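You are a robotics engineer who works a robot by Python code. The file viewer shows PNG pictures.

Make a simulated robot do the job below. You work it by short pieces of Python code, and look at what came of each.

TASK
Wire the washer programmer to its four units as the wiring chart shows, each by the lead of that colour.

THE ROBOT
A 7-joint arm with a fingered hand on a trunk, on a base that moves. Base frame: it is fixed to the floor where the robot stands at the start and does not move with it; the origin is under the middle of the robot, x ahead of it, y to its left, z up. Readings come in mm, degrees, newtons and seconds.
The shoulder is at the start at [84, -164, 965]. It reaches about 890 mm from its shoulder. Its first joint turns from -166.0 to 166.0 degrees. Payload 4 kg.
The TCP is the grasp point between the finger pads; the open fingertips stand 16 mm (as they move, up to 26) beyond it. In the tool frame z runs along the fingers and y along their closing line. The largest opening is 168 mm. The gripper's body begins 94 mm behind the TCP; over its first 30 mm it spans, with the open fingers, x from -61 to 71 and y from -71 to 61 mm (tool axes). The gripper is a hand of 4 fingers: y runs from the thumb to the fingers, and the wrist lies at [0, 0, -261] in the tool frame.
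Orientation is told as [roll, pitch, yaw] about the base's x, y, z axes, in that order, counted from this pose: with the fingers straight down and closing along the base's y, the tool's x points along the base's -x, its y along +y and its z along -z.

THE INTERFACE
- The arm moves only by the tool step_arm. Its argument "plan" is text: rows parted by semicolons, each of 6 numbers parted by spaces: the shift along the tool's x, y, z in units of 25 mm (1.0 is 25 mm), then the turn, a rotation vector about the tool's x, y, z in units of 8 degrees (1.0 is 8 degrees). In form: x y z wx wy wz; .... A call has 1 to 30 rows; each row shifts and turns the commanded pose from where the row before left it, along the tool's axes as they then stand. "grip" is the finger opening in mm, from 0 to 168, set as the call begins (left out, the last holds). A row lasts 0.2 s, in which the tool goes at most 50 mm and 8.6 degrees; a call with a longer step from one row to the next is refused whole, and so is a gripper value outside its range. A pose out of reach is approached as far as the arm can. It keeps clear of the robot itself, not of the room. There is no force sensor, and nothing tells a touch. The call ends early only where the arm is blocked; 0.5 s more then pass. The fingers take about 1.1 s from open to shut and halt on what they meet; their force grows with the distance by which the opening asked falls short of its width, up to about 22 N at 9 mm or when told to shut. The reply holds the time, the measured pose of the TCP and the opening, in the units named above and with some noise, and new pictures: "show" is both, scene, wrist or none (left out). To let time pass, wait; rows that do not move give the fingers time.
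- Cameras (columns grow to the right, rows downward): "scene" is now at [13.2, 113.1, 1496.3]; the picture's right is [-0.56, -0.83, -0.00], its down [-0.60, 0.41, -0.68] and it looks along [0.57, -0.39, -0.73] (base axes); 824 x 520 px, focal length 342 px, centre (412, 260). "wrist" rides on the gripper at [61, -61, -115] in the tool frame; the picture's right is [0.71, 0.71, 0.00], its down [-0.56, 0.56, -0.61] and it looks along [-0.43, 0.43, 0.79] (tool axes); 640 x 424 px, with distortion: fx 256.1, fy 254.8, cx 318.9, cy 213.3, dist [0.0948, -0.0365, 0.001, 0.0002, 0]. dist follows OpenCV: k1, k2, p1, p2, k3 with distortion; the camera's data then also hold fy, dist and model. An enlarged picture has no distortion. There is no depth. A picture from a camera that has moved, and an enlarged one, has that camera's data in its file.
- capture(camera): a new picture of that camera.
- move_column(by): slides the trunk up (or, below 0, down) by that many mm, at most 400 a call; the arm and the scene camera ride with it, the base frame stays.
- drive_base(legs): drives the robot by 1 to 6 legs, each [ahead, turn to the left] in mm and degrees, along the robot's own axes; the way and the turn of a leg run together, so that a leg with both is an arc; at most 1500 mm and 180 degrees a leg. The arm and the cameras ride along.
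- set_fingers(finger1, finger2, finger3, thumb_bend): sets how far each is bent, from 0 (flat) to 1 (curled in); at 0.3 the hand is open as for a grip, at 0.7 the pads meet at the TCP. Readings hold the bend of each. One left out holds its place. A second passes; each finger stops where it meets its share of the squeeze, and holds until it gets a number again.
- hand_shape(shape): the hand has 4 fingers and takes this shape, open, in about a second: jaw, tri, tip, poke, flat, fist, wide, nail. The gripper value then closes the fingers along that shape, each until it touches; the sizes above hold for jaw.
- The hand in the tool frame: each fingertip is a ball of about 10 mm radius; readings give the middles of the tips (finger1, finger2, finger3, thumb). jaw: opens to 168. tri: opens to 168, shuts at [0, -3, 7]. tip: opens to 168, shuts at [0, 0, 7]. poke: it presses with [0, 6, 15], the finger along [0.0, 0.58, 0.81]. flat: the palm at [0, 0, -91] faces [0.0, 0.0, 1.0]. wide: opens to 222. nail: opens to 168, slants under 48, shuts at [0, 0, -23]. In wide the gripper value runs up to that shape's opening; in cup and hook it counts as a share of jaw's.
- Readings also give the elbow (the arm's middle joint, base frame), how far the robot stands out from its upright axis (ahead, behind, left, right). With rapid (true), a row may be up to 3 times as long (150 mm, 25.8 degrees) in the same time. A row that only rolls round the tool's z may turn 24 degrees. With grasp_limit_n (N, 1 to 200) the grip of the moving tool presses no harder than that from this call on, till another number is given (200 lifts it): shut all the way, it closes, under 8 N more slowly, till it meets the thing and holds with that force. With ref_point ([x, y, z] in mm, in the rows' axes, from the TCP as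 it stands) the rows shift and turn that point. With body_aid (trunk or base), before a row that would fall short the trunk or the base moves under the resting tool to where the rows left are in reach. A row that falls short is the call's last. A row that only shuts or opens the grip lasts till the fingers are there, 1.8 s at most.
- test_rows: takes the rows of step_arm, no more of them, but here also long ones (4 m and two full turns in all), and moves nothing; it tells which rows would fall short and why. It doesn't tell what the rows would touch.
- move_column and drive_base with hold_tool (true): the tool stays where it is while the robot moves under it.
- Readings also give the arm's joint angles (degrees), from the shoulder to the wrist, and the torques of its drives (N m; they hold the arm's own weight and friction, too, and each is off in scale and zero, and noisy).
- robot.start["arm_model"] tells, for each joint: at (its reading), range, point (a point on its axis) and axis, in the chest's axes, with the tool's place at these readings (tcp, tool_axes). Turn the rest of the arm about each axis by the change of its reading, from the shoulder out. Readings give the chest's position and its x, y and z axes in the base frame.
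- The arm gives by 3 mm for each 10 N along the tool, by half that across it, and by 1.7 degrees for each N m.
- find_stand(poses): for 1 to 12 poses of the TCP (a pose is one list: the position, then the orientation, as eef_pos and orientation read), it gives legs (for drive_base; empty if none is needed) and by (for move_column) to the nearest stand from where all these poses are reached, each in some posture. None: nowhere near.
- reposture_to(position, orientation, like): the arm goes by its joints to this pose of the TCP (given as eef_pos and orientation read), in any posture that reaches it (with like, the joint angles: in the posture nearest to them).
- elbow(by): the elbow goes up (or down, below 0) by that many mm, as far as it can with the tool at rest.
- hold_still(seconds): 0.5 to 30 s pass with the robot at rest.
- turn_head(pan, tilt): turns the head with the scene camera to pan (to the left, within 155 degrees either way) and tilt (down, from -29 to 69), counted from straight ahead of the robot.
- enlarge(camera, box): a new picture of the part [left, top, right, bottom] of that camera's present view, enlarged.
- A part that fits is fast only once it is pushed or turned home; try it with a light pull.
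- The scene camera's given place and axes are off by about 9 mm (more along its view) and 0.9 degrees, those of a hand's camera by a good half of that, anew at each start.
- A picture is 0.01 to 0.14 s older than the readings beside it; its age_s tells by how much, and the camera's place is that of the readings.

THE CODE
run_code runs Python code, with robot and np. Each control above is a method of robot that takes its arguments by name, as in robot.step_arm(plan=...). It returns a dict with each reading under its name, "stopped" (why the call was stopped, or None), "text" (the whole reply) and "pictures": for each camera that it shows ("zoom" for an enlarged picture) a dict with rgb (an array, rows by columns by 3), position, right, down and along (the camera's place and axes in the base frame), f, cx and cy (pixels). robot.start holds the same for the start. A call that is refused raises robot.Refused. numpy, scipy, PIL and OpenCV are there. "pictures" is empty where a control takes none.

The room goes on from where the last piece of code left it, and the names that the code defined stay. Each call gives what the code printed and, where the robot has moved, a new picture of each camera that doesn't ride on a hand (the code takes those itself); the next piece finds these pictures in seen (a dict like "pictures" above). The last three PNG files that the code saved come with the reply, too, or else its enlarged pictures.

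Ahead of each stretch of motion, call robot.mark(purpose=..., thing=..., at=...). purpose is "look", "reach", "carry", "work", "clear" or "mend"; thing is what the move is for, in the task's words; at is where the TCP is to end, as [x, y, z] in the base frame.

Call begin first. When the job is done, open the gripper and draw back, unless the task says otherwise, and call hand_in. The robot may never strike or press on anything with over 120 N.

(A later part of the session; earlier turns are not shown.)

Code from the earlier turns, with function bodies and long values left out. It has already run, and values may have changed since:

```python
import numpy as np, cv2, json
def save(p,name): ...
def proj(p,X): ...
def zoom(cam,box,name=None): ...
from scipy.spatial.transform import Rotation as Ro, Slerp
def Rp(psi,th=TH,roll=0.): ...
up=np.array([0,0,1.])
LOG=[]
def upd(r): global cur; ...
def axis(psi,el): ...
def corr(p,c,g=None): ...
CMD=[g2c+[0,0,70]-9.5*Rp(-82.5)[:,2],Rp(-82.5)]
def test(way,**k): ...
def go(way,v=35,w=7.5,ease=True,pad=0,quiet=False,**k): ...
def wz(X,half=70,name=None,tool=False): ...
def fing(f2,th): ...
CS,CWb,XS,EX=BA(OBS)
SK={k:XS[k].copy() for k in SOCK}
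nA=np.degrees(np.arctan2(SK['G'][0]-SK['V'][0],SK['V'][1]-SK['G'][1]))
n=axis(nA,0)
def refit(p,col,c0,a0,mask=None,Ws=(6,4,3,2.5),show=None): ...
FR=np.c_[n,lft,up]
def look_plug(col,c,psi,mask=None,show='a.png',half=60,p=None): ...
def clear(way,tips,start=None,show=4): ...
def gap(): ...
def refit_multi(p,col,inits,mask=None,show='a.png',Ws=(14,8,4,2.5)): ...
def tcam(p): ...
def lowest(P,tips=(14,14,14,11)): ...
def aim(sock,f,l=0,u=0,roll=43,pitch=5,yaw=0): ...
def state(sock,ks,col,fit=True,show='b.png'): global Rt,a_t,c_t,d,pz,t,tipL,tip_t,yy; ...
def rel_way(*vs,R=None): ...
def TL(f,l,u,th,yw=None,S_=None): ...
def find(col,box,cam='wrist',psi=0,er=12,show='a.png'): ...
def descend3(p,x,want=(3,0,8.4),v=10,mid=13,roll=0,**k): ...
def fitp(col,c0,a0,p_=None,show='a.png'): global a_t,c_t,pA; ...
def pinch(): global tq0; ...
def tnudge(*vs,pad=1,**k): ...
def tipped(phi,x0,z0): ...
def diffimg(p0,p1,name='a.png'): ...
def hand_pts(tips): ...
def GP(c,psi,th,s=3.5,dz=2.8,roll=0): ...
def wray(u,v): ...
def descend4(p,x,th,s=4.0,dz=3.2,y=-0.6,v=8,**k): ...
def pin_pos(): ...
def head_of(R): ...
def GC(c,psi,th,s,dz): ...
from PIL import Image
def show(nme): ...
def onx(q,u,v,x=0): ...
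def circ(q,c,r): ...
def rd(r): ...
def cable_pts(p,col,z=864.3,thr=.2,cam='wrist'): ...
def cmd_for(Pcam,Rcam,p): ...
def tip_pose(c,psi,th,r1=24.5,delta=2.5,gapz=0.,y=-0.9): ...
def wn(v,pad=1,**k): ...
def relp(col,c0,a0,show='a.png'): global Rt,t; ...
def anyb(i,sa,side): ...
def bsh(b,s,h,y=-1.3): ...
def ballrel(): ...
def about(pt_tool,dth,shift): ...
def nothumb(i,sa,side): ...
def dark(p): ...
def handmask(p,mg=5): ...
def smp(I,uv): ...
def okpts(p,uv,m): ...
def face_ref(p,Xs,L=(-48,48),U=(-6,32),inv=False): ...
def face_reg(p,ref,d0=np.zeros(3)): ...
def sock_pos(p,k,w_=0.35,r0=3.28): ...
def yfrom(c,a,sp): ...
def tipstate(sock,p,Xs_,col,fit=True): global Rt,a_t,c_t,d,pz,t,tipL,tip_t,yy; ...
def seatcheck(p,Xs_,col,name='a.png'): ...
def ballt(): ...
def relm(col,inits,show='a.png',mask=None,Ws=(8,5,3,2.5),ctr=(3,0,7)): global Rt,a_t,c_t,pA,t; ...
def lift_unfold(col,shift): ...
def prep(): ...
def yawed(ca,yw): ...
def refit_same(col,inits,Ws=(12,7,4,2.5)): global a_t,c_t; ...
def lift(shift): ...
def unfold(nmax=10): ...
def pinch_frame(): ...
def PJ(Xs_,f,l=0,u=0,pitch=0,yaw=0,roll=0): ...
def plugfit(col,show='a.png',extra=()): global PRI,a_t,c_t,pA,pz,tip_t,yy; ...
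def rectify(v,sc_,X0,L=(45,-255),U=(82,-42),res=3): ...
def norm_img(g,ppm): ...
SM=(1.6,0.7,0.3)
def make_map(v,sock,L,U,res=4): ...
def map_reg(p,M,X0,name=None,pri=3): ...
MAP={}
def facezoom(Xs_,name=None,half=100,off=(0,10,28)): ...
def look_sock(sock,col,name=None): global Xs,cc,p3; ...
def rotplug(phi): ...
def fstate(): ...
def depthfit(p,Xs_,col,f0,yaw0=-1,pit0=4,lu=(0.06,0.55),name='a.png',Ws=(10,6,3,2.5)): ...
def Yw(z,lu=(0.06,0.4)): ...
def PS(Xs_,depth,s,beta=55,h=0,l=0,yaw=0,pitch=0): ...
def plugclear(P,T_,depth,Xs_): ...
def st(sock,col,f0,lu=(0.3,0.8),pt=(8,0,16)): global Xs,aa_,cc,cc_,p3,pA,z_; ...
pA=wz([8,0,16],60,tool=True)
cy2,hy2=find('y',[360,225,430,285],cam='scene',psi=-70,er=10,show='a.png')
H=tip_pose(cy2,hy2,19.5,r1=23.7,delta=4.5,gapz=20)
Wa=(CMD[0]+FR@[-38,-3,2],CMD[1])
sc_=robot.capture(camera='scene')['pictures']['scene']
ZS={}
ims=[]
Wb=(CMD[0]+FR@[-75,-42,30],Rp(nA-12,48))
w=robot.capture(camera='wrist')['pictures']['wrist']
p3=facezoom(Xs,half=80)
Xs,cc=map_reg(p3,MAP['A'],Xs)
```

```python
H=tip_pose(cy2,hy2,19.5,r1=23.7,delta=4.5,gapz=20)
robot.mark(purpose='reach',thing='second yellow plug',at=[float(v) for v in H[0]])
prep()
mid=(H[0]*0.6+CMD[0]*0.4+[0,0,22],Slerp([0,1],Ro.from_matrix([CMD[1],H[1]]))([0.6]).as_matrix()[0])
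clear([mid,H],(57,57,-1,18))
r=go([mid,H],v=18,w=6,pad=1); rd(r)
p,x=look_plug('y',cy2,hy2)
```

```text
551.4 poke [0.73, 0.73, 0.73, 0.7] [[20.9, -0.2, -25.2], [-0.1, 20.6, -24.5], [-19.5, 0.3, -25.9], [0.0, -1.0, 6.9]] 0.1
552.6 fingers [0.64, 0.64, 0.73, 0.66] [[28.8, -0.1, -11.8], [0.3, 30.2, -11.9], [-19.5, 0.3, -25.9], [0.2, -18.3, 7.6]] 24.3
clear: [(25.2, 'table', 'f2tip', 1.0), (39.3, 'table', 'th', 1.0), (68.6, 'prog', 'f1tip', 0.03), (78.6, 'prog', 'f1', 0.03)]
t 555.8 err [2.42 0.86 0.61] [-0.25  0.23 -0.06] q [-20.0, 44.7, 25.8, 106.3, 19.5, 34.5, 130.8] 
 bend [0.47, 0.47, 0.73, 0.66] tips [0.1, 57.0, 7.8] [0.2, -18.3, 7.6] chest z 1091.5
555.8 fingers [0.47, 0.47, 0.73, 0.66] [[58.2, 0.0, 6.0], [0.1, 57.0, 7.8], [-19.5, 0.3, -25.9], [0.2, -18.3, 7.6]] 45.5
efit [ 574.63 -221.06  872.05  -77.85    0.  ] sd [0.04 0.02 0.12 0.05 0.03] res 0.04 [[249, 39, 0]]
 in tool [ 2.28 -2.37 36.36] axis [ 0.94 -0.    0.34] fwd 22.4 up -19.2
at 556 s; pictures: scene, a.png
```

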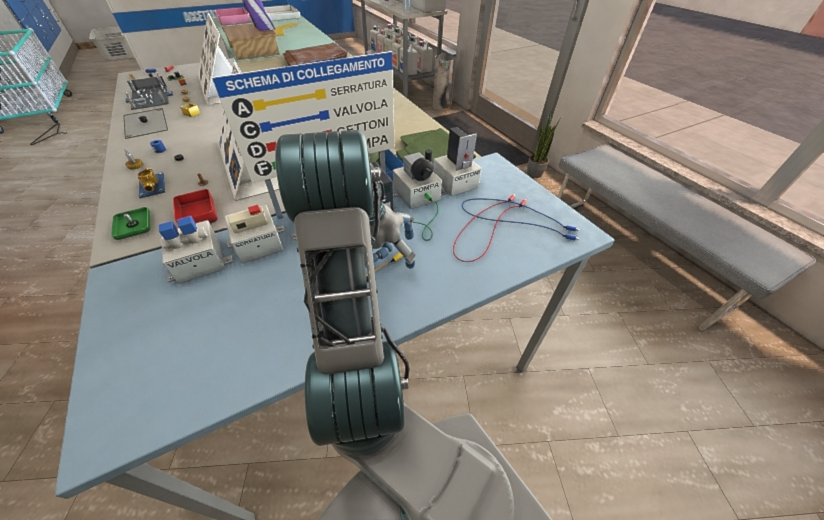

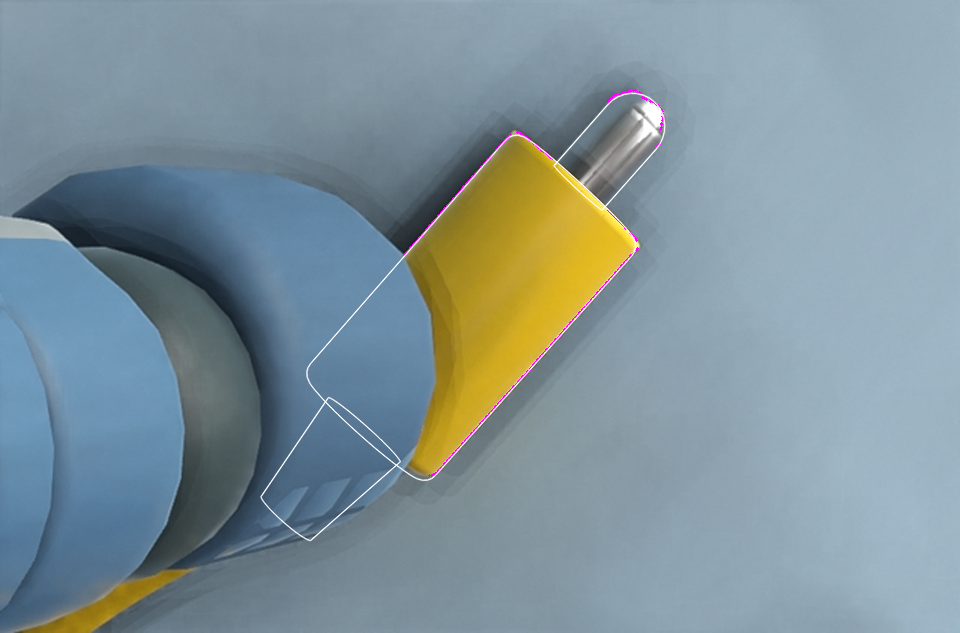

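```python
r=upd(robot.set_fingers(finger1=0.638,finger2=0.668)); rd(r)
W_=cmd_for(*tip_pose(x[:3],x[3],19.3,r1=24.3,delta=5,gapz=-0.5,y=-0.8),p)
r=go([W_],v=5,pad=1); rd(r)
relm('y',[bsh(19,15,h,y) for h in (0,2,4,6) for y in (-0.8,-2)],Ws=(14,8,4,2.5),ctr=(7,0,10)); ballt()
```

```text
557.0 fingers [0.59, 0.56, 0.73, 0.66] [[31.3, 0.1, 7.7], [0.1, 36.6, 10.1], [-19.5, 0.3, -25.9], [0.2, -18.3, 7.6]] 21.1
t 558.4 err [2.26 0.34 0.93] [ 0.06  0.45 -0.3 ] q [-19.9, 44.7, 28.3, 106.6, 18.3, 32.3, 132.1] 
 bend [0.63, 0.66, 0.73, 0.66] tips [-0.4, 18.6, 7.0] [0.2, -18.3, 7.6] chest z 1091.5
558.4 fingers [0.63, 0.66, 0.73, 0.66] [[25.3, 0.6, 7.1], [-0.4, 18.6, 7.0], [-19.5, 0.3, -25.9], [0.2, -18.3, 7.6]] 15.5
efit [ 573.74 -220.81  869.42  -77.98    0.27] sd [0.05 0.01 0.11 0.16 0.37] res 0.09 [[234, 0, 94]]
 in tool [11.65 -0.14 19.38] axis [0.95 0.   0.32] fwd 17.0 up -0.5
 tip [32.69 -0.13 26.54]
 score 320 beta 18.8 s 15.0 h 8.0
 world c [ 573.74 -220.81  869.42] elev 0.3 hd -78.0 f1 [25.3, 0.6, 7.1]
lean 19.1 ball: along 8.9 up 16.1 | pinch: along -15.1 up 7.9 | plug y -0.1
at 558 s; pictures: scene, a.png
```

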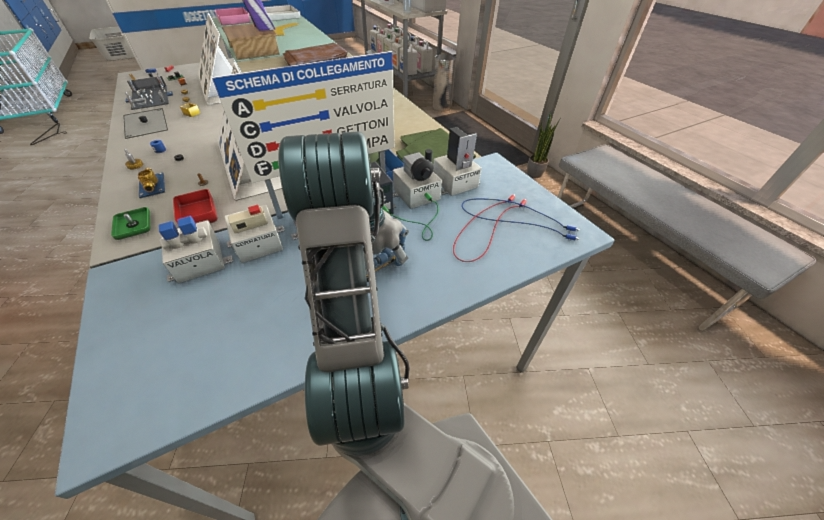

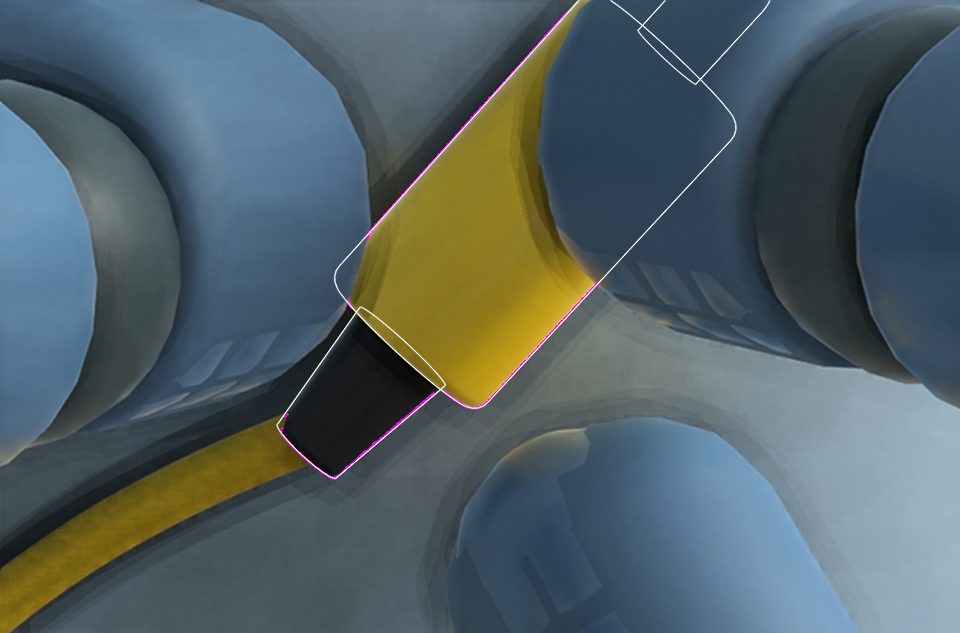

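```python
hd=-78.0; a_=axis(hd,0); l_=np.cross(up,a_); tq0=np.array(cur['joint torques'])
robot.mark(purpose='reach',thing='second yellow plug',at=[float(v) for v in CMD[0]+11*a_-6*up])
W1=(CMD[0]-0.4*a_+0.6*CMD[1][:,1]-6.3*up,CMD[1])
r=go([W1],v=3.2,pad=1,grasp_limit_n=8,quiet=True); rd(r); print('dq',np.array(r['joint torques'])-tq0,'err',np.array(r['eef_pos'])-CMD[0])
relm('y',[bsh(19,15,h,y) for h in (3,5) for y in (-0.7,)],Ws=(14,8,4,2.5),ctr=(7,0,10)); ballt()
```

```text
559.4 fingers [0.63, 0.66, 0.73, 0.66] [[25.5, 0.1, 6.1], [-0.4, 18.6, 7.0], [-19.5, 0.3, -25.9], [0.2, -18.3, 7.6]] 15.3
dq [-0.97 -0.38  2.15  1.56 -0.32  0.32  0.05] err [ 1.03 -1.02  2.93]
efit [ 573.03 -220.17  869.27  -78.19    0.28] sd [0.05 0.01 0.1  0.14 0.34] res 0.13 [[245, 0, 95]]
 in tool [11.31 -0.42 15.55] axis [0.94 0.   0.33] fwd 14.0 up 2.0
 tip [32.32 -0.35 22.82]
 score 332 beta 19.1 s 13.5 h 4.4
 world c [ 573.03 -220.17  869.27] elev 0.3 hd -78.2 f1 [25.5, 0.1, 6.1]
lean 19.4 ball: along 10.3 up 13.6 | pinch: along -13.5 up 4.3 | plug y -0.4
at 559 s; pictures: scene, a.png
```

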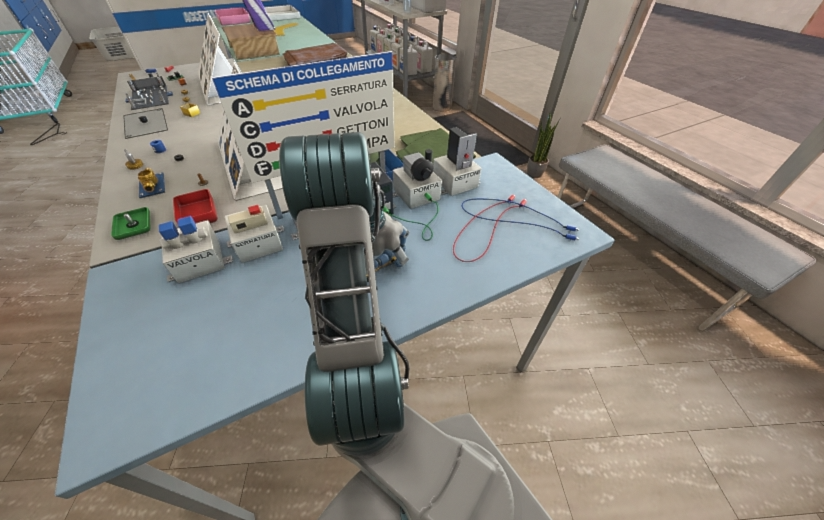

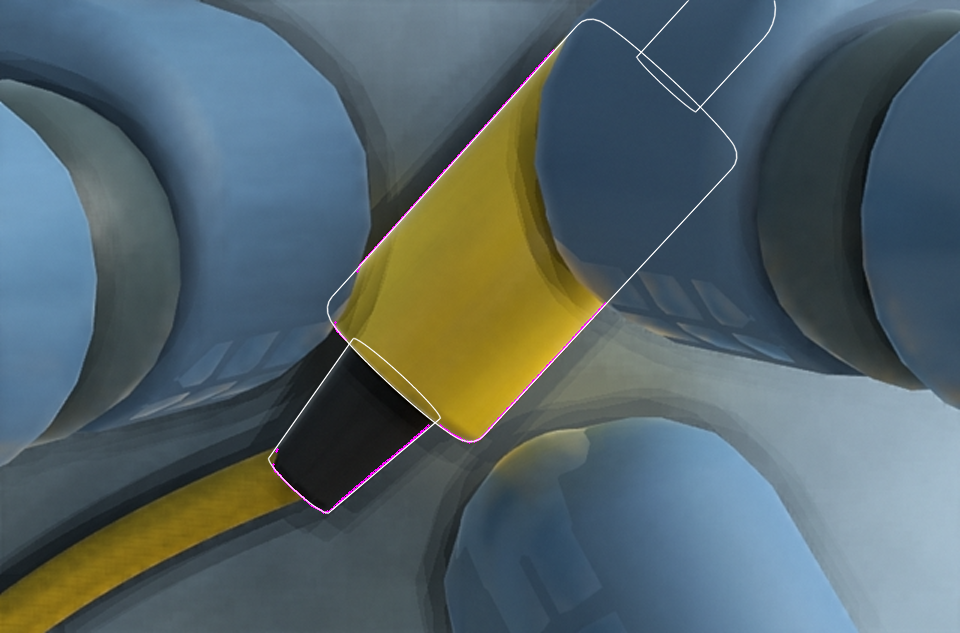

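```python
r=go([about([24.5,0,7],-0.7,6*a_)],v=2,pad=1,quiet=True); rd(r); print('dq',np.array(r['joint torques'])-tq0,'err',np.array(r['eef_pos'])-CMD[0])
relm('y',[bsh(b,s,h,-0.5) for b,s,h in ((22,12,3.5),(26,11,2),(31,9,0),(38,7,-2))],Ws=(14,8,4,2.5),ctr=(7,0,10)); ballt()
```

```text
560.5 fingers [0.64, 0.66, 0.73, 0.66] [[22.1, -0.3, 5.9], [-0.4, 18.6, 7.0], [-19.5, 0.3, -25.9], [0.2, -18.3, 7.6]] 13.8
dq [ 0.47  0.42  1.34  1.08 -0.08  0.13  0.03] err [2.39 0.93 1.72]
efit [ 575.05 -220.35  871.65  -77.63   -1.02] sd [0.05 0.01 0.1  0.14 0.32] res 0.14 [[245, 0, 93]]
 in tool [ 9.1  -0.34 13.12] axis [ 0.94 -0.01  0.34] fwd 10.8 up 2.1
 tip [30.   -0.46 20.7 ]
 score 286 beta 19.9 s 10.6 h 2.7
 world c [ 575.05 -220.35  871.65] elev -1.0 hd -77.6 f1 [22.1, -0.3, 5.9]
lean 18.9 ball: along 10.0 up 11.0 | pinch: along -10.6 up 2.8 | plug y -0.3
at 561 s; pictures: scene, a.png
```

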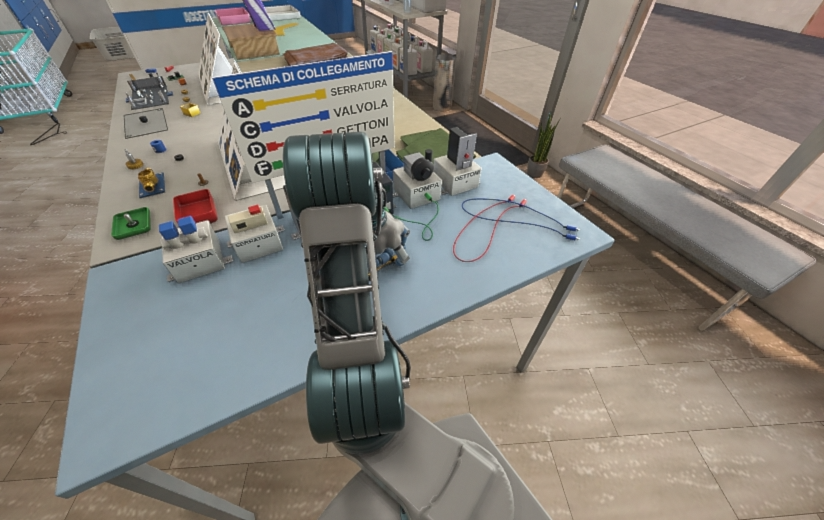

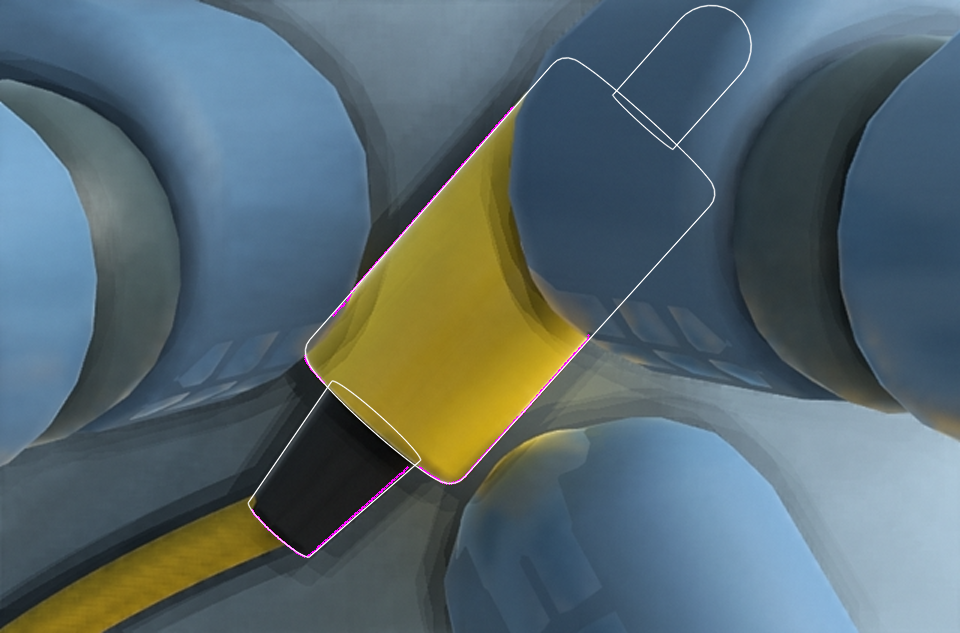

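```python
r=go([about([24.5,0,7],0,3.2*a_-0.6*up)],v=1.6,pad=1,quiet=True); rd(r); print('dq',np.array(r['joint torques'])-tq0,'err',np.array(r['eef_pos'])-CMD[0])
relm('y',[bsh(b,s,h,-0.5) for b,s,h in ((22,10,2.5),(26,9,1.5),(31,8,0),(38,7,-2))],Ws=(14,8,4,2.5),ctr=(7,0,10)); ballt()
```

```text
561.6 fingers [0.64, 0.66, 0.73, 0.66] [[21.8, 0.0, 5.1], [-0.4, 18.6, 7.0], [-19.5, 0.3, -25.9], [0.2, -18.3, 7.6]] 13.7
dq [-0.06 -0.09  1.49  1.09 -0.09  0.18  0.04] err [2.52 0.26 3.22]
efit [ 573.29 -222.8   872.02  -77.03  -13.5 ] sd [0.04 0.03 0.09 0.38 0.85] res 0.08 [[268, 0, 92]]
 in tool [ 7.75 -0.12 10.67] axis [ 0.84 -0.02  0.54] fwd 8.1 up 2.9
 tip [26.52 -0.49 22.58]
 score 302 beta 32.4 s 8.5 h -1.1
 world c [ 573.29 -222.8   872.02] elev -13.5 hd -77.0 f1 [21.8, 0.0, 5.1]
lean 18.9 ball: along 11.5 up 9.8 | pinch: along -8.5 up 1.0 | plug y -0.1
at 562 s; pictures: scene, a.png
```

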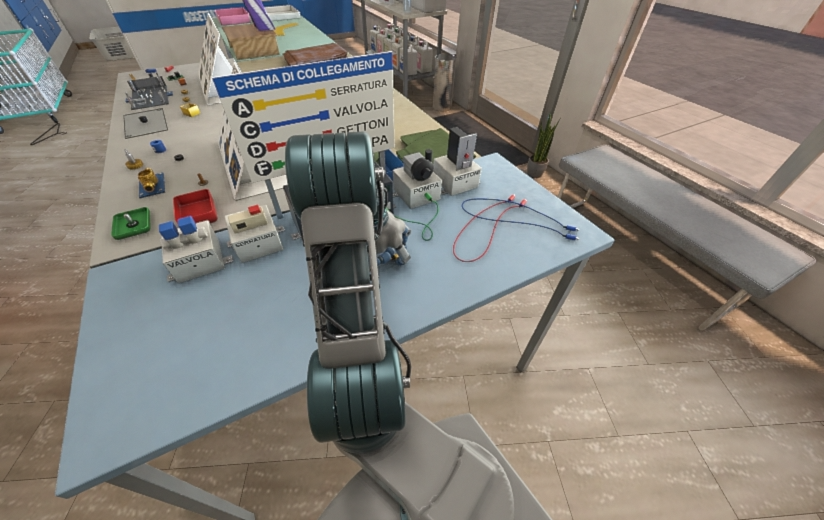

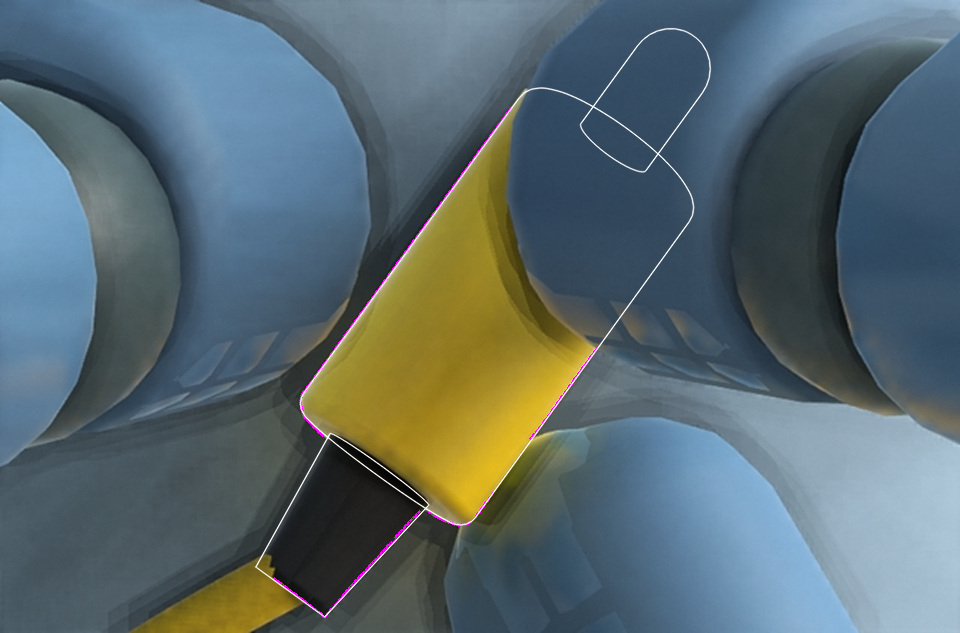

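```python
r=go([about([24.5,0,7],0,1.1*a_-0.1*up)],v=1.6,pad=1,quiet=True); rd(r); print('dq',np.array(r['joint torques'])-tq0,'err',np.array(r['eef_pos'])-CMD[0])
relm('y',[bsh(b,s,h,-0.2) for b,s,h in ((32,8.5,-1),(36,7.6,-2),(41,7,-3))],Ws=(10,6,4,2.5),ctr=(7,0,10)); ballt()
```

```text
562.3 fingers [0.64, 0.66, 0.73, 0.66] [[21.8, 0.0, 5.1], [-0.4, 18.6, 7.0], [-19.5, 0.3, -25.9], [0.2, -18.3, 7.6]] 13.8
dq [-0.05  0.09  1.98  1.35 -0.18  0.18  0.04] err [2.1  1.43 3.32]
efit [ 574.34 -223.79  874.82  -83.91  -30.71] sd [0.06 0.03 0.13 0.25 0.42] res 0.18 [[268, 0, 90]]
 in tool [7.66 0.04 9.6 ] axis [0.64 0.09 0.76] fwd 7.3 up 3.6
 tip [21.95  1.99 26.52]
 score 239 beta 49.8 s 6.9 h -4.2
 world c [ 574.34 -223.79  874.82] elev -30.7 hd -83.9 f1 [21.8, 0.0, 5.1]
lean 19.0 ball: along 11.9 up 8.8 | pinch: along -8.1 up -0.0 | plug y 0.0
at 562 s; pictures: scene, a.png
```

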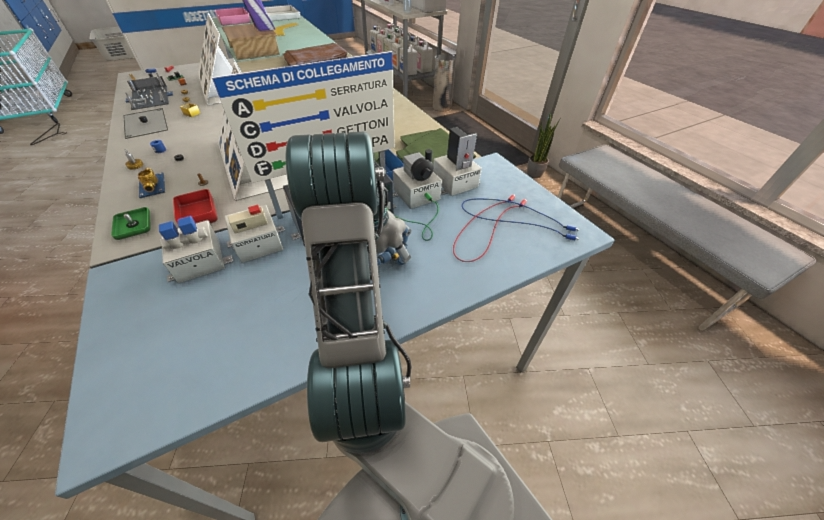

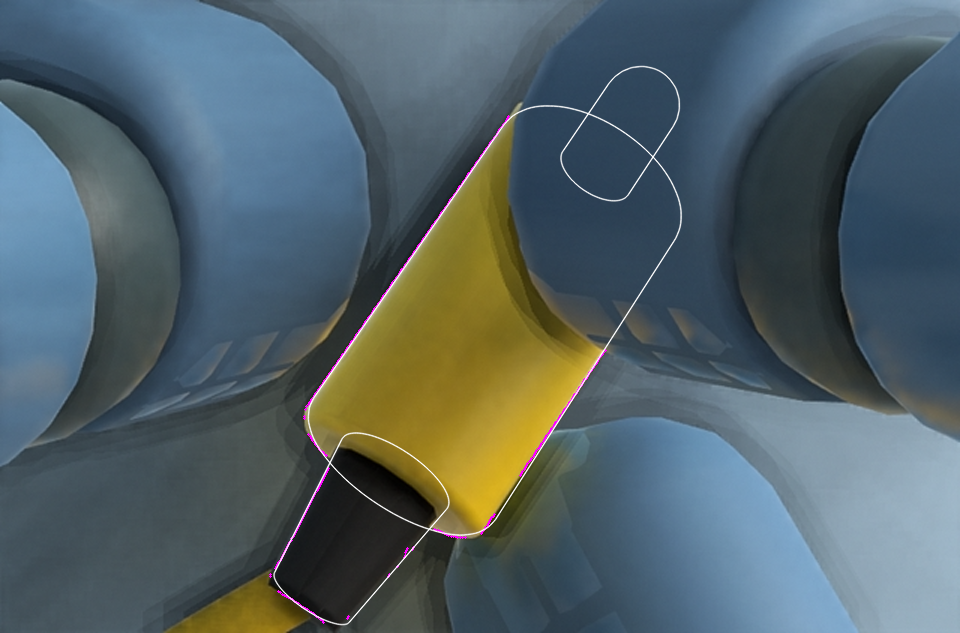

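```python
for b,s,h in ((34,8,-1.6),(37,7.6,-2.4),(40,7.3,-3)):
    c_,a__=refit(pA,'y',*bsh(b,s,h,-0.1),mask=anyb,Ws=(5,3,2.5),show='a.png' if b==37 else None); bb=np.arctan2(a__[2],a__[0]); dd=c_-[0,0,7]
    print('  -> beta %.1f s %.1f h %.1f'%(np.degrees(bb),dd[0]*np.cos(bb)+dd[2]*np.sin(bb),-dd[0]*np.sin(bb)+dd[2]*np.cos(bb)))
```

```text
efit [ 574.68 -224.24  875.25  -76.91  -16.3 ] sd [0.04 0.03 0.09 0.43 0.92] res 0.06 [[242, 0, 90]]
 in tool [ 8.28 -0.21  9.36] axis [ 0.82 -0.02  0.58] fwd 7.5 up 4.2
 tip [26.43 -0.62 22.19]
  -> beta 35.3 s 8.1 h -2.9
efit [ 574.51 -223.77  875.23  -78.51  -19.76] sd [0.04 0.01 0.07 0.26 0.56] res 0.07 [[285, 0, 51]]
 in tool [ 7.81 -0.13  9.21] axis [0.78 0.01 0.63] fwd 7.1 up 4.0
 tip [25.16  0.05 23.12]
  -> beta 38.7 s 7.5 h -3.2
efit [ 574.51 -223.77  875.24  -78.47  -19.69] sd [0.04 0.01 0.07 0.27 0.58] res 0.07 [[283, 0, 51]]
 in tool [ 7.81 -0.13  9.21] axis [0.78 0.01 0.62] fwd 7.1 up 4.0
 tip [25.17  0.03 23.09]
  -> beta 38.6 s 7.5 h -3.2
at 562 s; pictures: a.png
```

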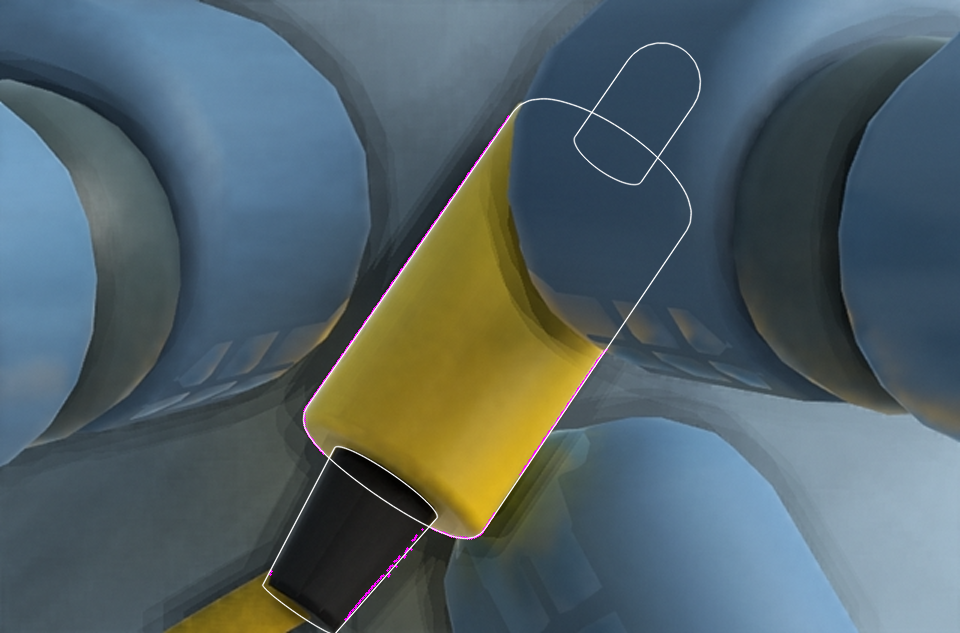

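```python
c_t,a_t=bsh(37.5,7.7,-3,-0.15)
tq0=np.array(cur['joint torques']); r=fing(0.71,0.71); rd(r)
relm('y',[(c_t,a_t),bsh(40,7.3,-3,-0.5)],Ws=(8,5,3,2.5),ctr=(5,0,8)); print(gap())
```

```text
bend [0.64, 0.66, 0.73, 0.7] [-0.7 17.8  7.8] [ -0.6 -12.4   7.7] dist 30.2 dq [ 0.86  0.41  0.42  0.14  0.28  0.23 -0.04] None
563.7 fingers [0.64, 0.66, 0.73, 0.7] [[23.2, 0.3, 5.0], [-0.7, 17.8, 7.8], [-19.5, 0.3, -25.9], [-0.6, -12.4, 7.7]] 10.7
efit [ 577.61 -222.26  878.19  -76.87  -16.29] sd [0.12 0.02 0.21 0.36 0.68] res 0.1 [[133, 0, 102]]
 in tool [10.31 -1.84  5.37] axis [ 0.82 -0.02  0.58] fwd 6.1 up 8.4
 tip [28.48 -2.24 18.18]
 score 224 beta 35.2 s 7.5 h -7.3
 world c [ 577.61 -222.26  878.19] elev -16.3 hd -76.9 f1 [23.2, 0.3, 5.0]
30.200331124012536
at 564 s; pictures: scene, a.png
```

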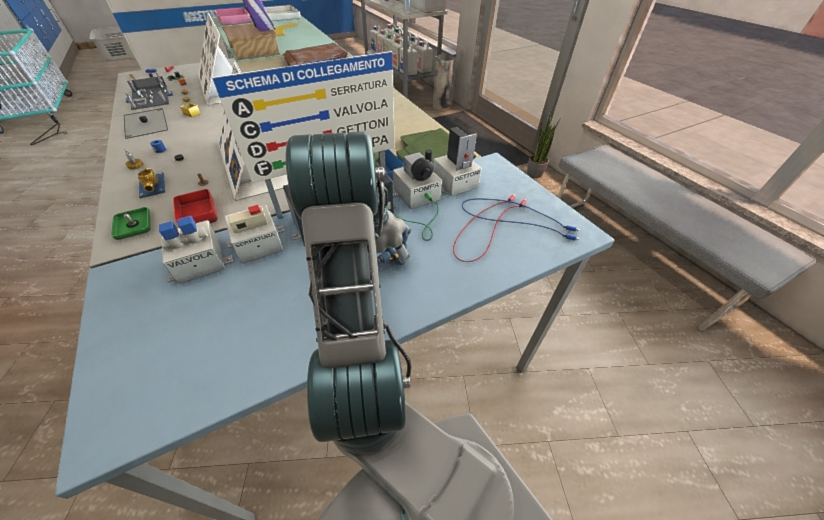

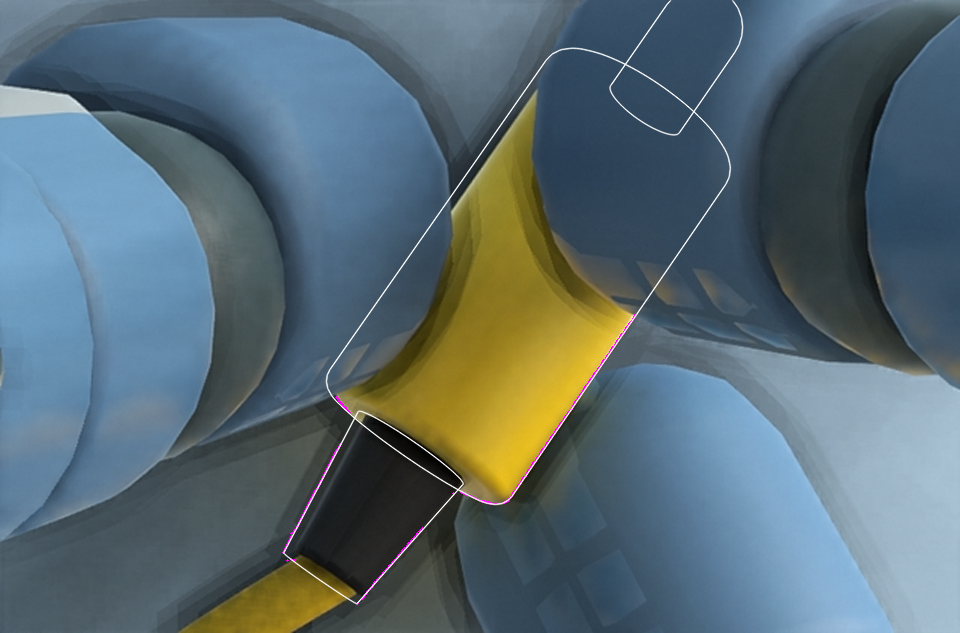

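```python
c_t,a_t=refit_multi(pA,'y',[bsh(b,s,h,y) for b,s,h in ((35,9,-2),(38,9,-2.5),(35,10,-1)) for y in (1.2,2.4)],mask=anyb,show='a.png',Ws=(12,7,4,2.5)); ballt()
for L_ in LOG:
    if 507<L_['clock']<513.5 or 425<L_['clock']<441: print(L_['clock'],L_['bend'],L_['fingertips'])
```

```text
efit [ 574.53 -223.05  872.08  -72.78   -8.26] sd [0.06 0.03 0.11 0.26 0.56] res 0.19 [[176, 0, 102]]
 in tool [ 8.46  1.35 11.19] axis [ 0.89 -0.09  0.46] fwd 8.9 up 3.0
 tip [28.15 -0.63 21.32]
 score 258 beta 27.2 s 9.4 h -0.1
lean 18.9 ball: along 11.9 up 10.6 | pinch: along -9.4 up 1.2 | plug y 1.3
425.4 [0.64, 0.67, 0.55, 0.69] [[21.0, -0.3, 9.0], [-0.4, 15.1, 6.6], [-42.9, -0.1, -1.4], [0.0, -13.0, 7.2]]
426.6 [0.66, 0.67, 0.52, 0.69] [[17.7, 0.8, 6.6], [-0.4, 15.1, 6.6], [-48.0, 0.1, 0.2], [0.0, -13.0, 7.2]]
427.8 [0.65, 0.67, 0.5, 0.69] [[19.9, -0.1, 7.7], [-0.4, 15.1, 6.6], [-52.3, 0.5, 3.5], [0.0, -13.0, 7.2]]
429.0 [0.66, 0.67, 0.47, 0.69] [[17.1, 0.1, 7.1], [-0.4, 15.1, 6.6], [-57.3, 0.3, 5.4], [0.0, -13.0, 7.2]]
434.8 [0.65, 0.67, 0.5, 0.69] [[18.0, -0.4, 6.6], [-0.4, 15.1, 6.6], [-51.6, 0.2, 8.2], [0.0, -13.0, 7.2]]
435.7 [0.65, 0.67, 0.53, 0.69] [[18.0, -0.4, 6.6], [-0.4, 15.1, 6.6], [-43.8, 0.3, 9.1], [0.0, -13.0, 7.2]]
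436.6 [0.65, 0.67, 0.58, 0.69] [[18.0, -0.4, 6.6], [-0.4, 15.1, 6.6], [-32.3, -0.8, 10.5], [0.0, -13.0, 7.2]]
437.5 [0.66, 0.67, 0.64, 0.69] [[18.0, -0.4, 6.6], [-0.4, 15.1, 6.6], [-20.7, -0.3, 6.7], [0.0, -13.0, 7.2]]
438.4 [0.67, 0.67, 0.65, 0.69] [[15.5, -0.5, 7.5], [-0.4, 15.1, 6.6], [-19.3, -0.4, 9.2], [0.0, -13.0, 7.2]]
439.3 [0.66, 0.67, 0.65, 0.69] [[15.5, -0.5, 7.5], [-0.4, 15.1, 6.6], [-18.7, 0.0, 8.4], [0.0, -13.0, 7.2]]
440.0 [0.67, 0.67, 0.66, 0.69] [[17.1, 0.2, 5.7], [-0.4, 15.1, 6.6], [-16.4, 0.7, 7.8], [0.0, -13.0, 7.2]]
440.9 [0.66, 0.67, 0.66, 0.69] [[14.4, -0.1, 8.7], [-0.4, 15.1, 6.6], [-16.9, 0.1, 9.1], [0.0, -13.0, 7.2]]
508.4 [0.65, 0.66, 0.73, 0.66] [[21.9, -0.1, 5.3], [0.3, 18.1, 6.4], [-20.8, -0.1, -26.2], [0.5, -18.2, 7.7]]
508.9 [0.65, 0.66, 0.73, 0.66] [[20.9, 0.6, 5.1], [0.3, 18.1, 6.4], [-20.8, -0.1, -26.2], [0.5, -18.2, 7.7]]
510.0 [0.64, 0.67, 0.73, 0.7] [[22.1, 0.8, 5.2], [-0.7, 15.6, 7.1], [-20.8, -0.1, -26.2], [0.4, -13.3, 8.4]]
511.6 [0.64, 0.67, 0.73, 0.7] [[22.6, -0.7, 5.0], [-0.2, 15.7, 6.6], [-20.8, -0.1, -26.2], [0.5, -13.8, 8.8]]
512.5 [0.64, 0.67, 0.73, 0.7] [[21.3, -0.6, 6.4], [0.4, 15.2, 5.9], [-20.8, -0.1, -26.2], [0.0, -14.1, 10.1]]
at 564 s; pictures: a.png
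```

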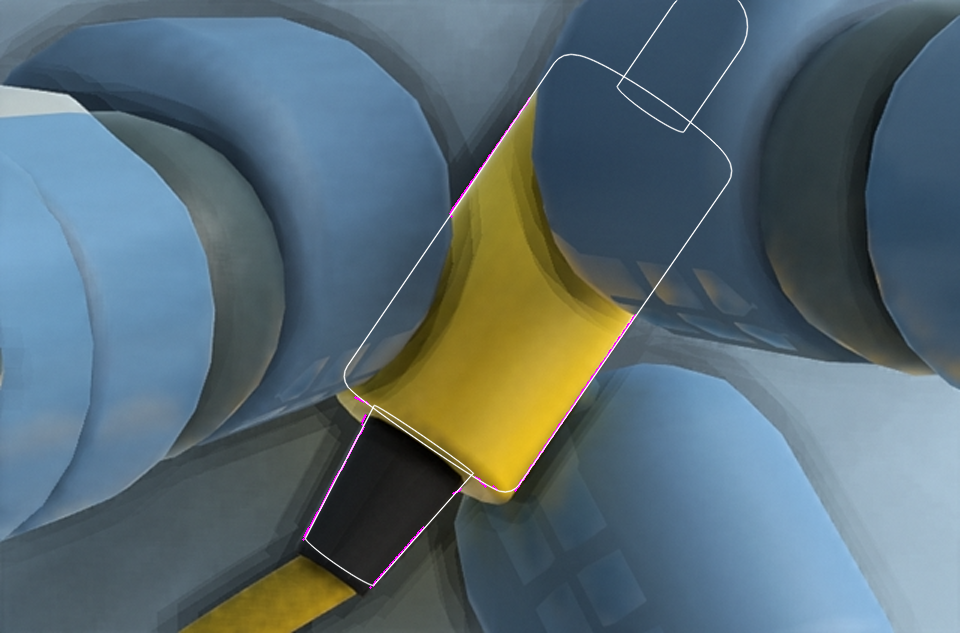

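```python
r=upd(robot.hold_still(seconds=0.5)); rd(r); print(gap(),'dq',np.array(r['joint torques'])-tq0)
def norear(i,sa,side): return np.ones(len(sa),bool) if i==2 else ((sa>-11.5)&(i==0))
relm('y',[yawed(bsh(b,s,h,y),yw) for b,s,h in ((35,8.7,-2.2),(38,8.5,-2.8)) for y,yw in ((1.5,-2),(1.0,-2))],Ws=(10,6,3,2.5),ctr=(5,0,8),mask=norear); ballt()
```

```text
564.3 fingers [0.64, 0.65, 0.73, 0.7] [[23.2, 0.3, 5.0], [-0.1, 18.3, 8.2], [-19.5, 0.3, -25.9], [0.5, -10.3, 6.8]] 10.0
28.640530721339648 dq [ 0.4   0.45  0.29  0.28  0.42  0.44 -0.01]
efit [ 573.39 -224.49  873.6   -75.48  -22.32] sd [0.07 0.02 0.12 0.73 1.32] res 0.09 [[143, 0, 76]]
 in tool [7.85 2.4  9.89] axis [ 0.75 -0.04  0.66] fwd 7.6 up 3.5
 tip [24.57  1.51 24.52]
 score 206 beta 41.2 s 7.8 h -3.0
 world c [ 573.39 -224.49  873.6 ] elev -22.3 hd -75.5 f1 [23.2, 0.3, 5.0]
lean 18.9 ball: along 12.9 up 9.6 | pinch: along -8.4 up 0.2 | plug y 2.4
at 564 s; pictures: scene, a.png
```

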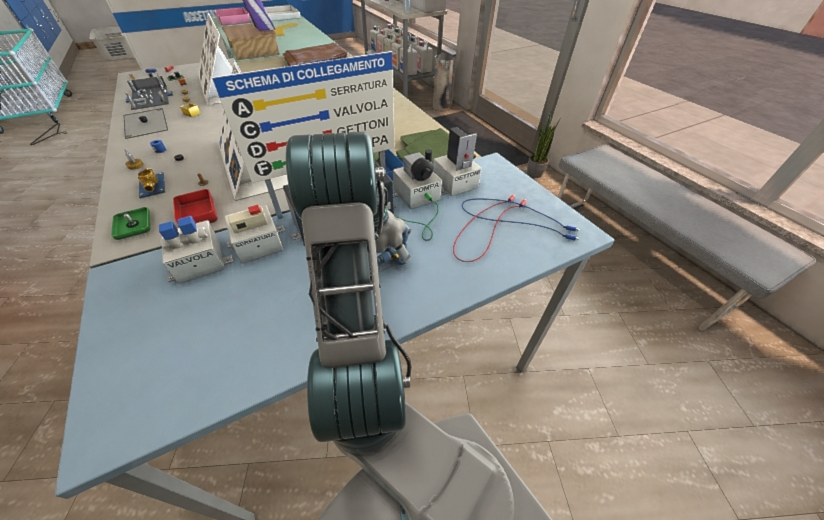

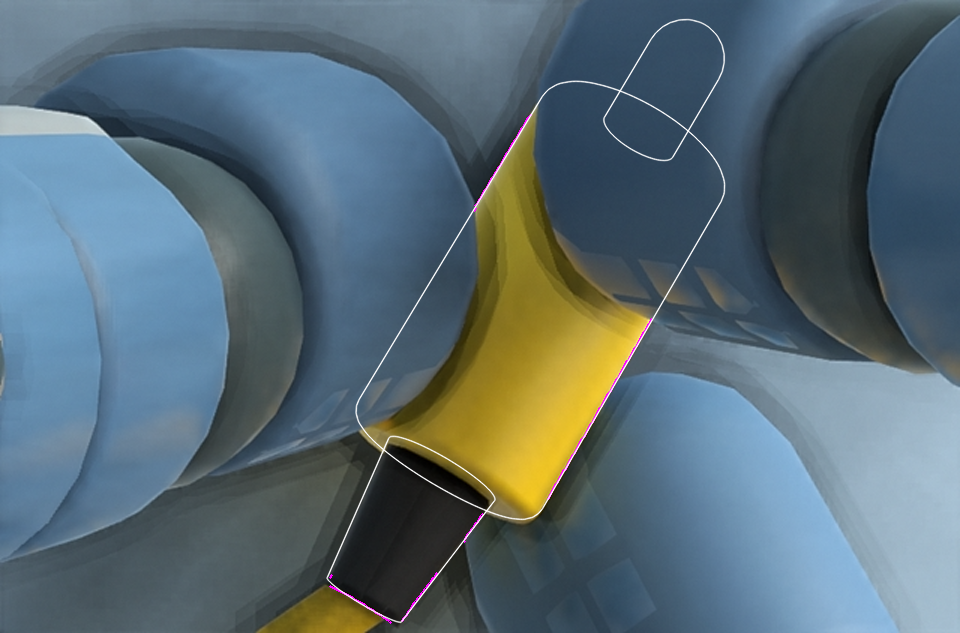

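```python
robot.mark(purpose='carry',thing='second yellow plug to SERRATURA',at=[float(v) for v in SK['S']-25*n])
lift([6,10,39]); print(gap())
relm('y',[(c_t,a_t)]+[yawed(bsh(b,s,h,y),yw) for b,s,h in ((35,8.7,-2.2),(42,8,-1.5)) for y,yw in ((1.5,-2),(0.3,-4))],Ws=(10,6,3,2.5),ctr=(5,0,8),mask=norear)
```

```text
566.0 fingers [0.64, 0.62, 0.73, 0.71] [[23.2, 0.3, 5.0], [-0.9, 22.6, 11.4], [-19.5, 0.3, -25.9], [-0.6, -5.8, 4.2]] 8.8
29.3
efit [ 580.36 -217.39  905.85  -82.28  -29.07] sd [  1.17  18.23  15.79 483.17 762.76] res 0.06 [[3, 0, 5]]
 in tool [10.53  0.57 16.42] axis [0.67 0.06 0.74] fwd 14.1 up 0.8
 tip [25.41  2.   32.88]
 score 17 beta 47.9 s 14.1 h -1.5
 world c [ 580.36 -217.39  905.85] elev -29.1 hd -82.3 f1 [23.2, 0.3, 5.0]
at 566 s; pictures: scene, a.png
```

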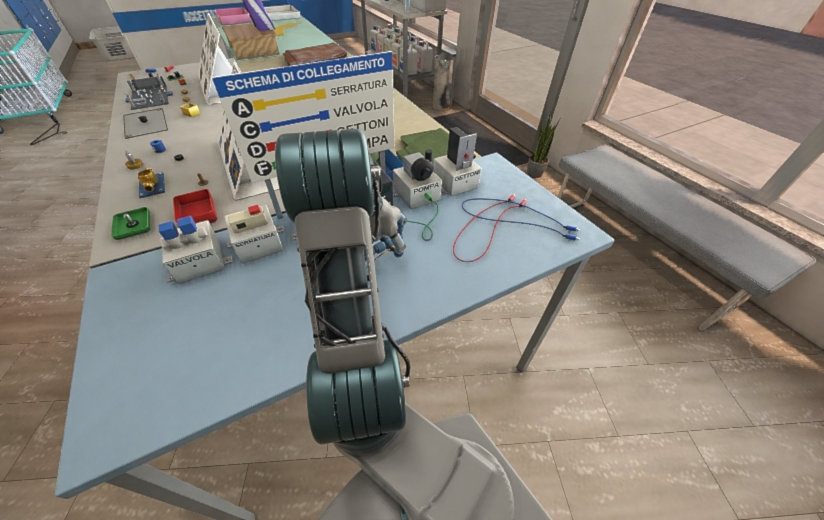

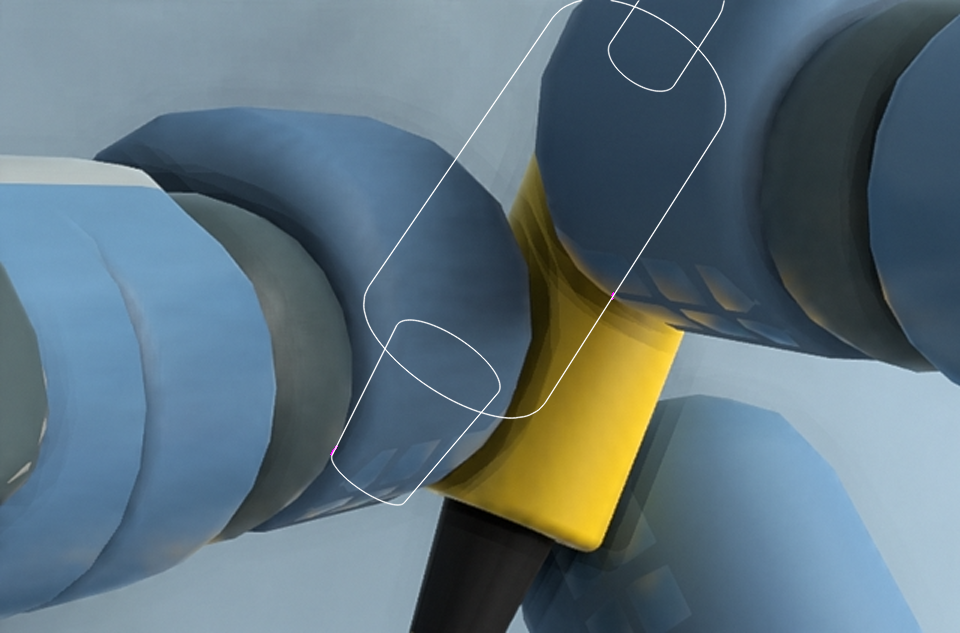

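```python
pA=wz([3,5,5],70,tool=True)
c_t,a_t=refit_multi(pA,'y',[yawed(bsh(b,s,h,y),yw) for b,s,h in ((35,7.5,-3),(30,8,-2),(40,7,-3)) for y,yw in ((5,-8),(6,-14),(4.5,-14))],mask=anyb,show='a.png',Ws=(16,9,4,2.5))
w=robot.capture(camera='wrist')['pictures']['wrist']; save(w,'b.png')
print(cur['text'][:1500])
```

```text
efit [ 573.31 -213.54  909.69  -62.17  -16.88] sd [0.09 0.02 0.15 0.22 0.47] res 0.11 [[123, 0, 98]]
 in tool [ 6.81  6.68 11.11] axis [ 0.78 -0.26  0.57] fwd 7.7 up 1.9
 tip [24.12  0.86 23.78]
 score 215 beta 36.2 s 7.9 h -0.7
clock: 566.0
eef_pos: [576.5, -202.3, 917.5]
orientation: [0.2, 18.6, 102.1]
finger_gap: 8.8
shape: fingers
bend: [0.64, 0.62, 0.73, 0.71]
fingertips: [[23.2, 0.3, 5.0], [-0.9, 22.6, 11.4], [-19.5, 0.3, -25.9], [-0.6, -5.8, 4.2]]
joint angles: [-19.2, 43.3, 25.2, 103.6, 19.5, 38.6, 130.5]
joint torques: [0.41, 0.44, -12.29, -5.93, 0.57, -0.46, -0.05]
elbow: [347.6, -2.4, 1312.8]
joints allow a turn about the tool's z of: [40.0, -320.0]
trunk travel left (down, up): [-575.0, 15.0]
robot x, y, heading: [-3.2, 1.7, 0.8]
stands out: [663.0, 255.0, 267.0, 267.0]
chest position: [0.3, 0.3, 1091.0]
chest axes: [[1.0, 0.009, 0.0], [-0.009, 1.0, -0.0002], [0.0, 0.0002, 1.0]]
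head pan, tilt: [-34.3, 46.8]
at 566 s; pictures: a.png, b.png
```

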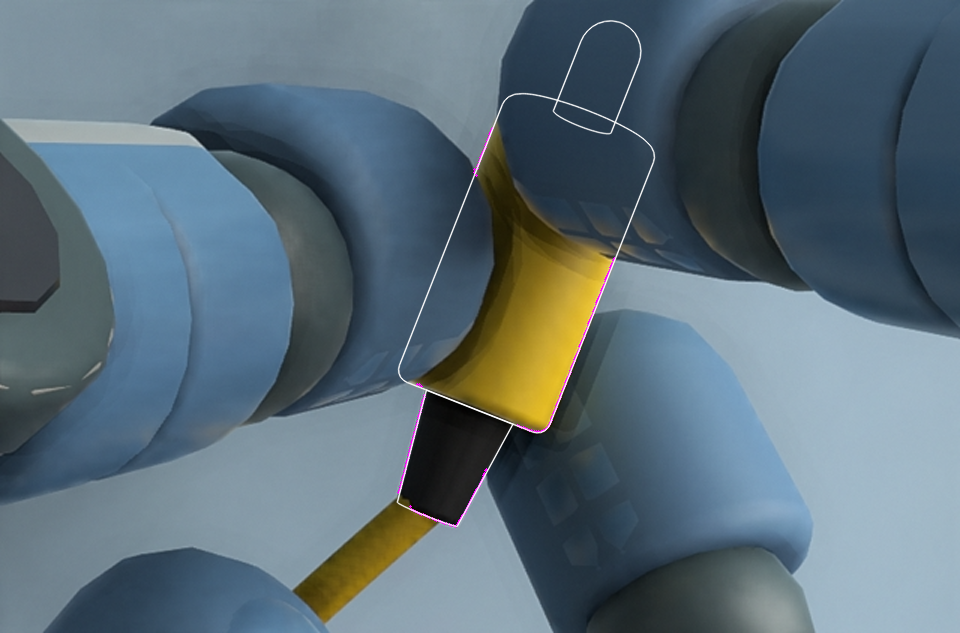

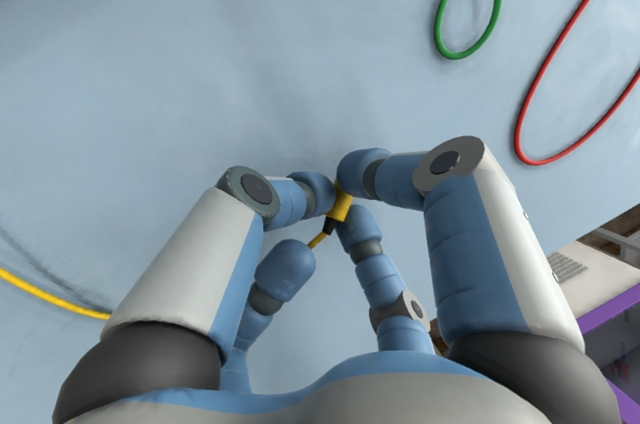

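```python
r=upd(robot.set_fingers(thumb_bend=0.70)); rd(r); print(gap())
pA=wz([3,5,5],70,tool=True)
c_t,a_t=refit_multi(pA,'y',[(c_t,a_t),(c_t-[0,1.5,0],a_t),yawed((c_t-[0,2,0],a_t),4)],mask=anyb,show='a.png',Ws=(14,8,4,2.5))
```

```text
566.8 fingers [0.64, 0.62, 0.73, 0.7] [[23.2, 0.3, 5.0], [-0.2, 24.2, 10.5], [-19.5, 0.3, -25.9], [0.2, -8.9, 6.6]] 9.8
33.331366608646576
efit [ 587.02 -221.64  906.8   -14.21  -31.48] sd [0.   0.02 0.   0.43 0.07] res 0.08 [[35, 0, 0]]
 in tool [15.84 -5.05 17.  ] axis [ 0.19 -0.77  0.61] fwd 18.3 up 4.1
 tip [ 20.05 -22.08  30.65]
 score 28 beta 72.9 s 14.2 h -12.2
at 567 s; pictures: scene, a.png
```

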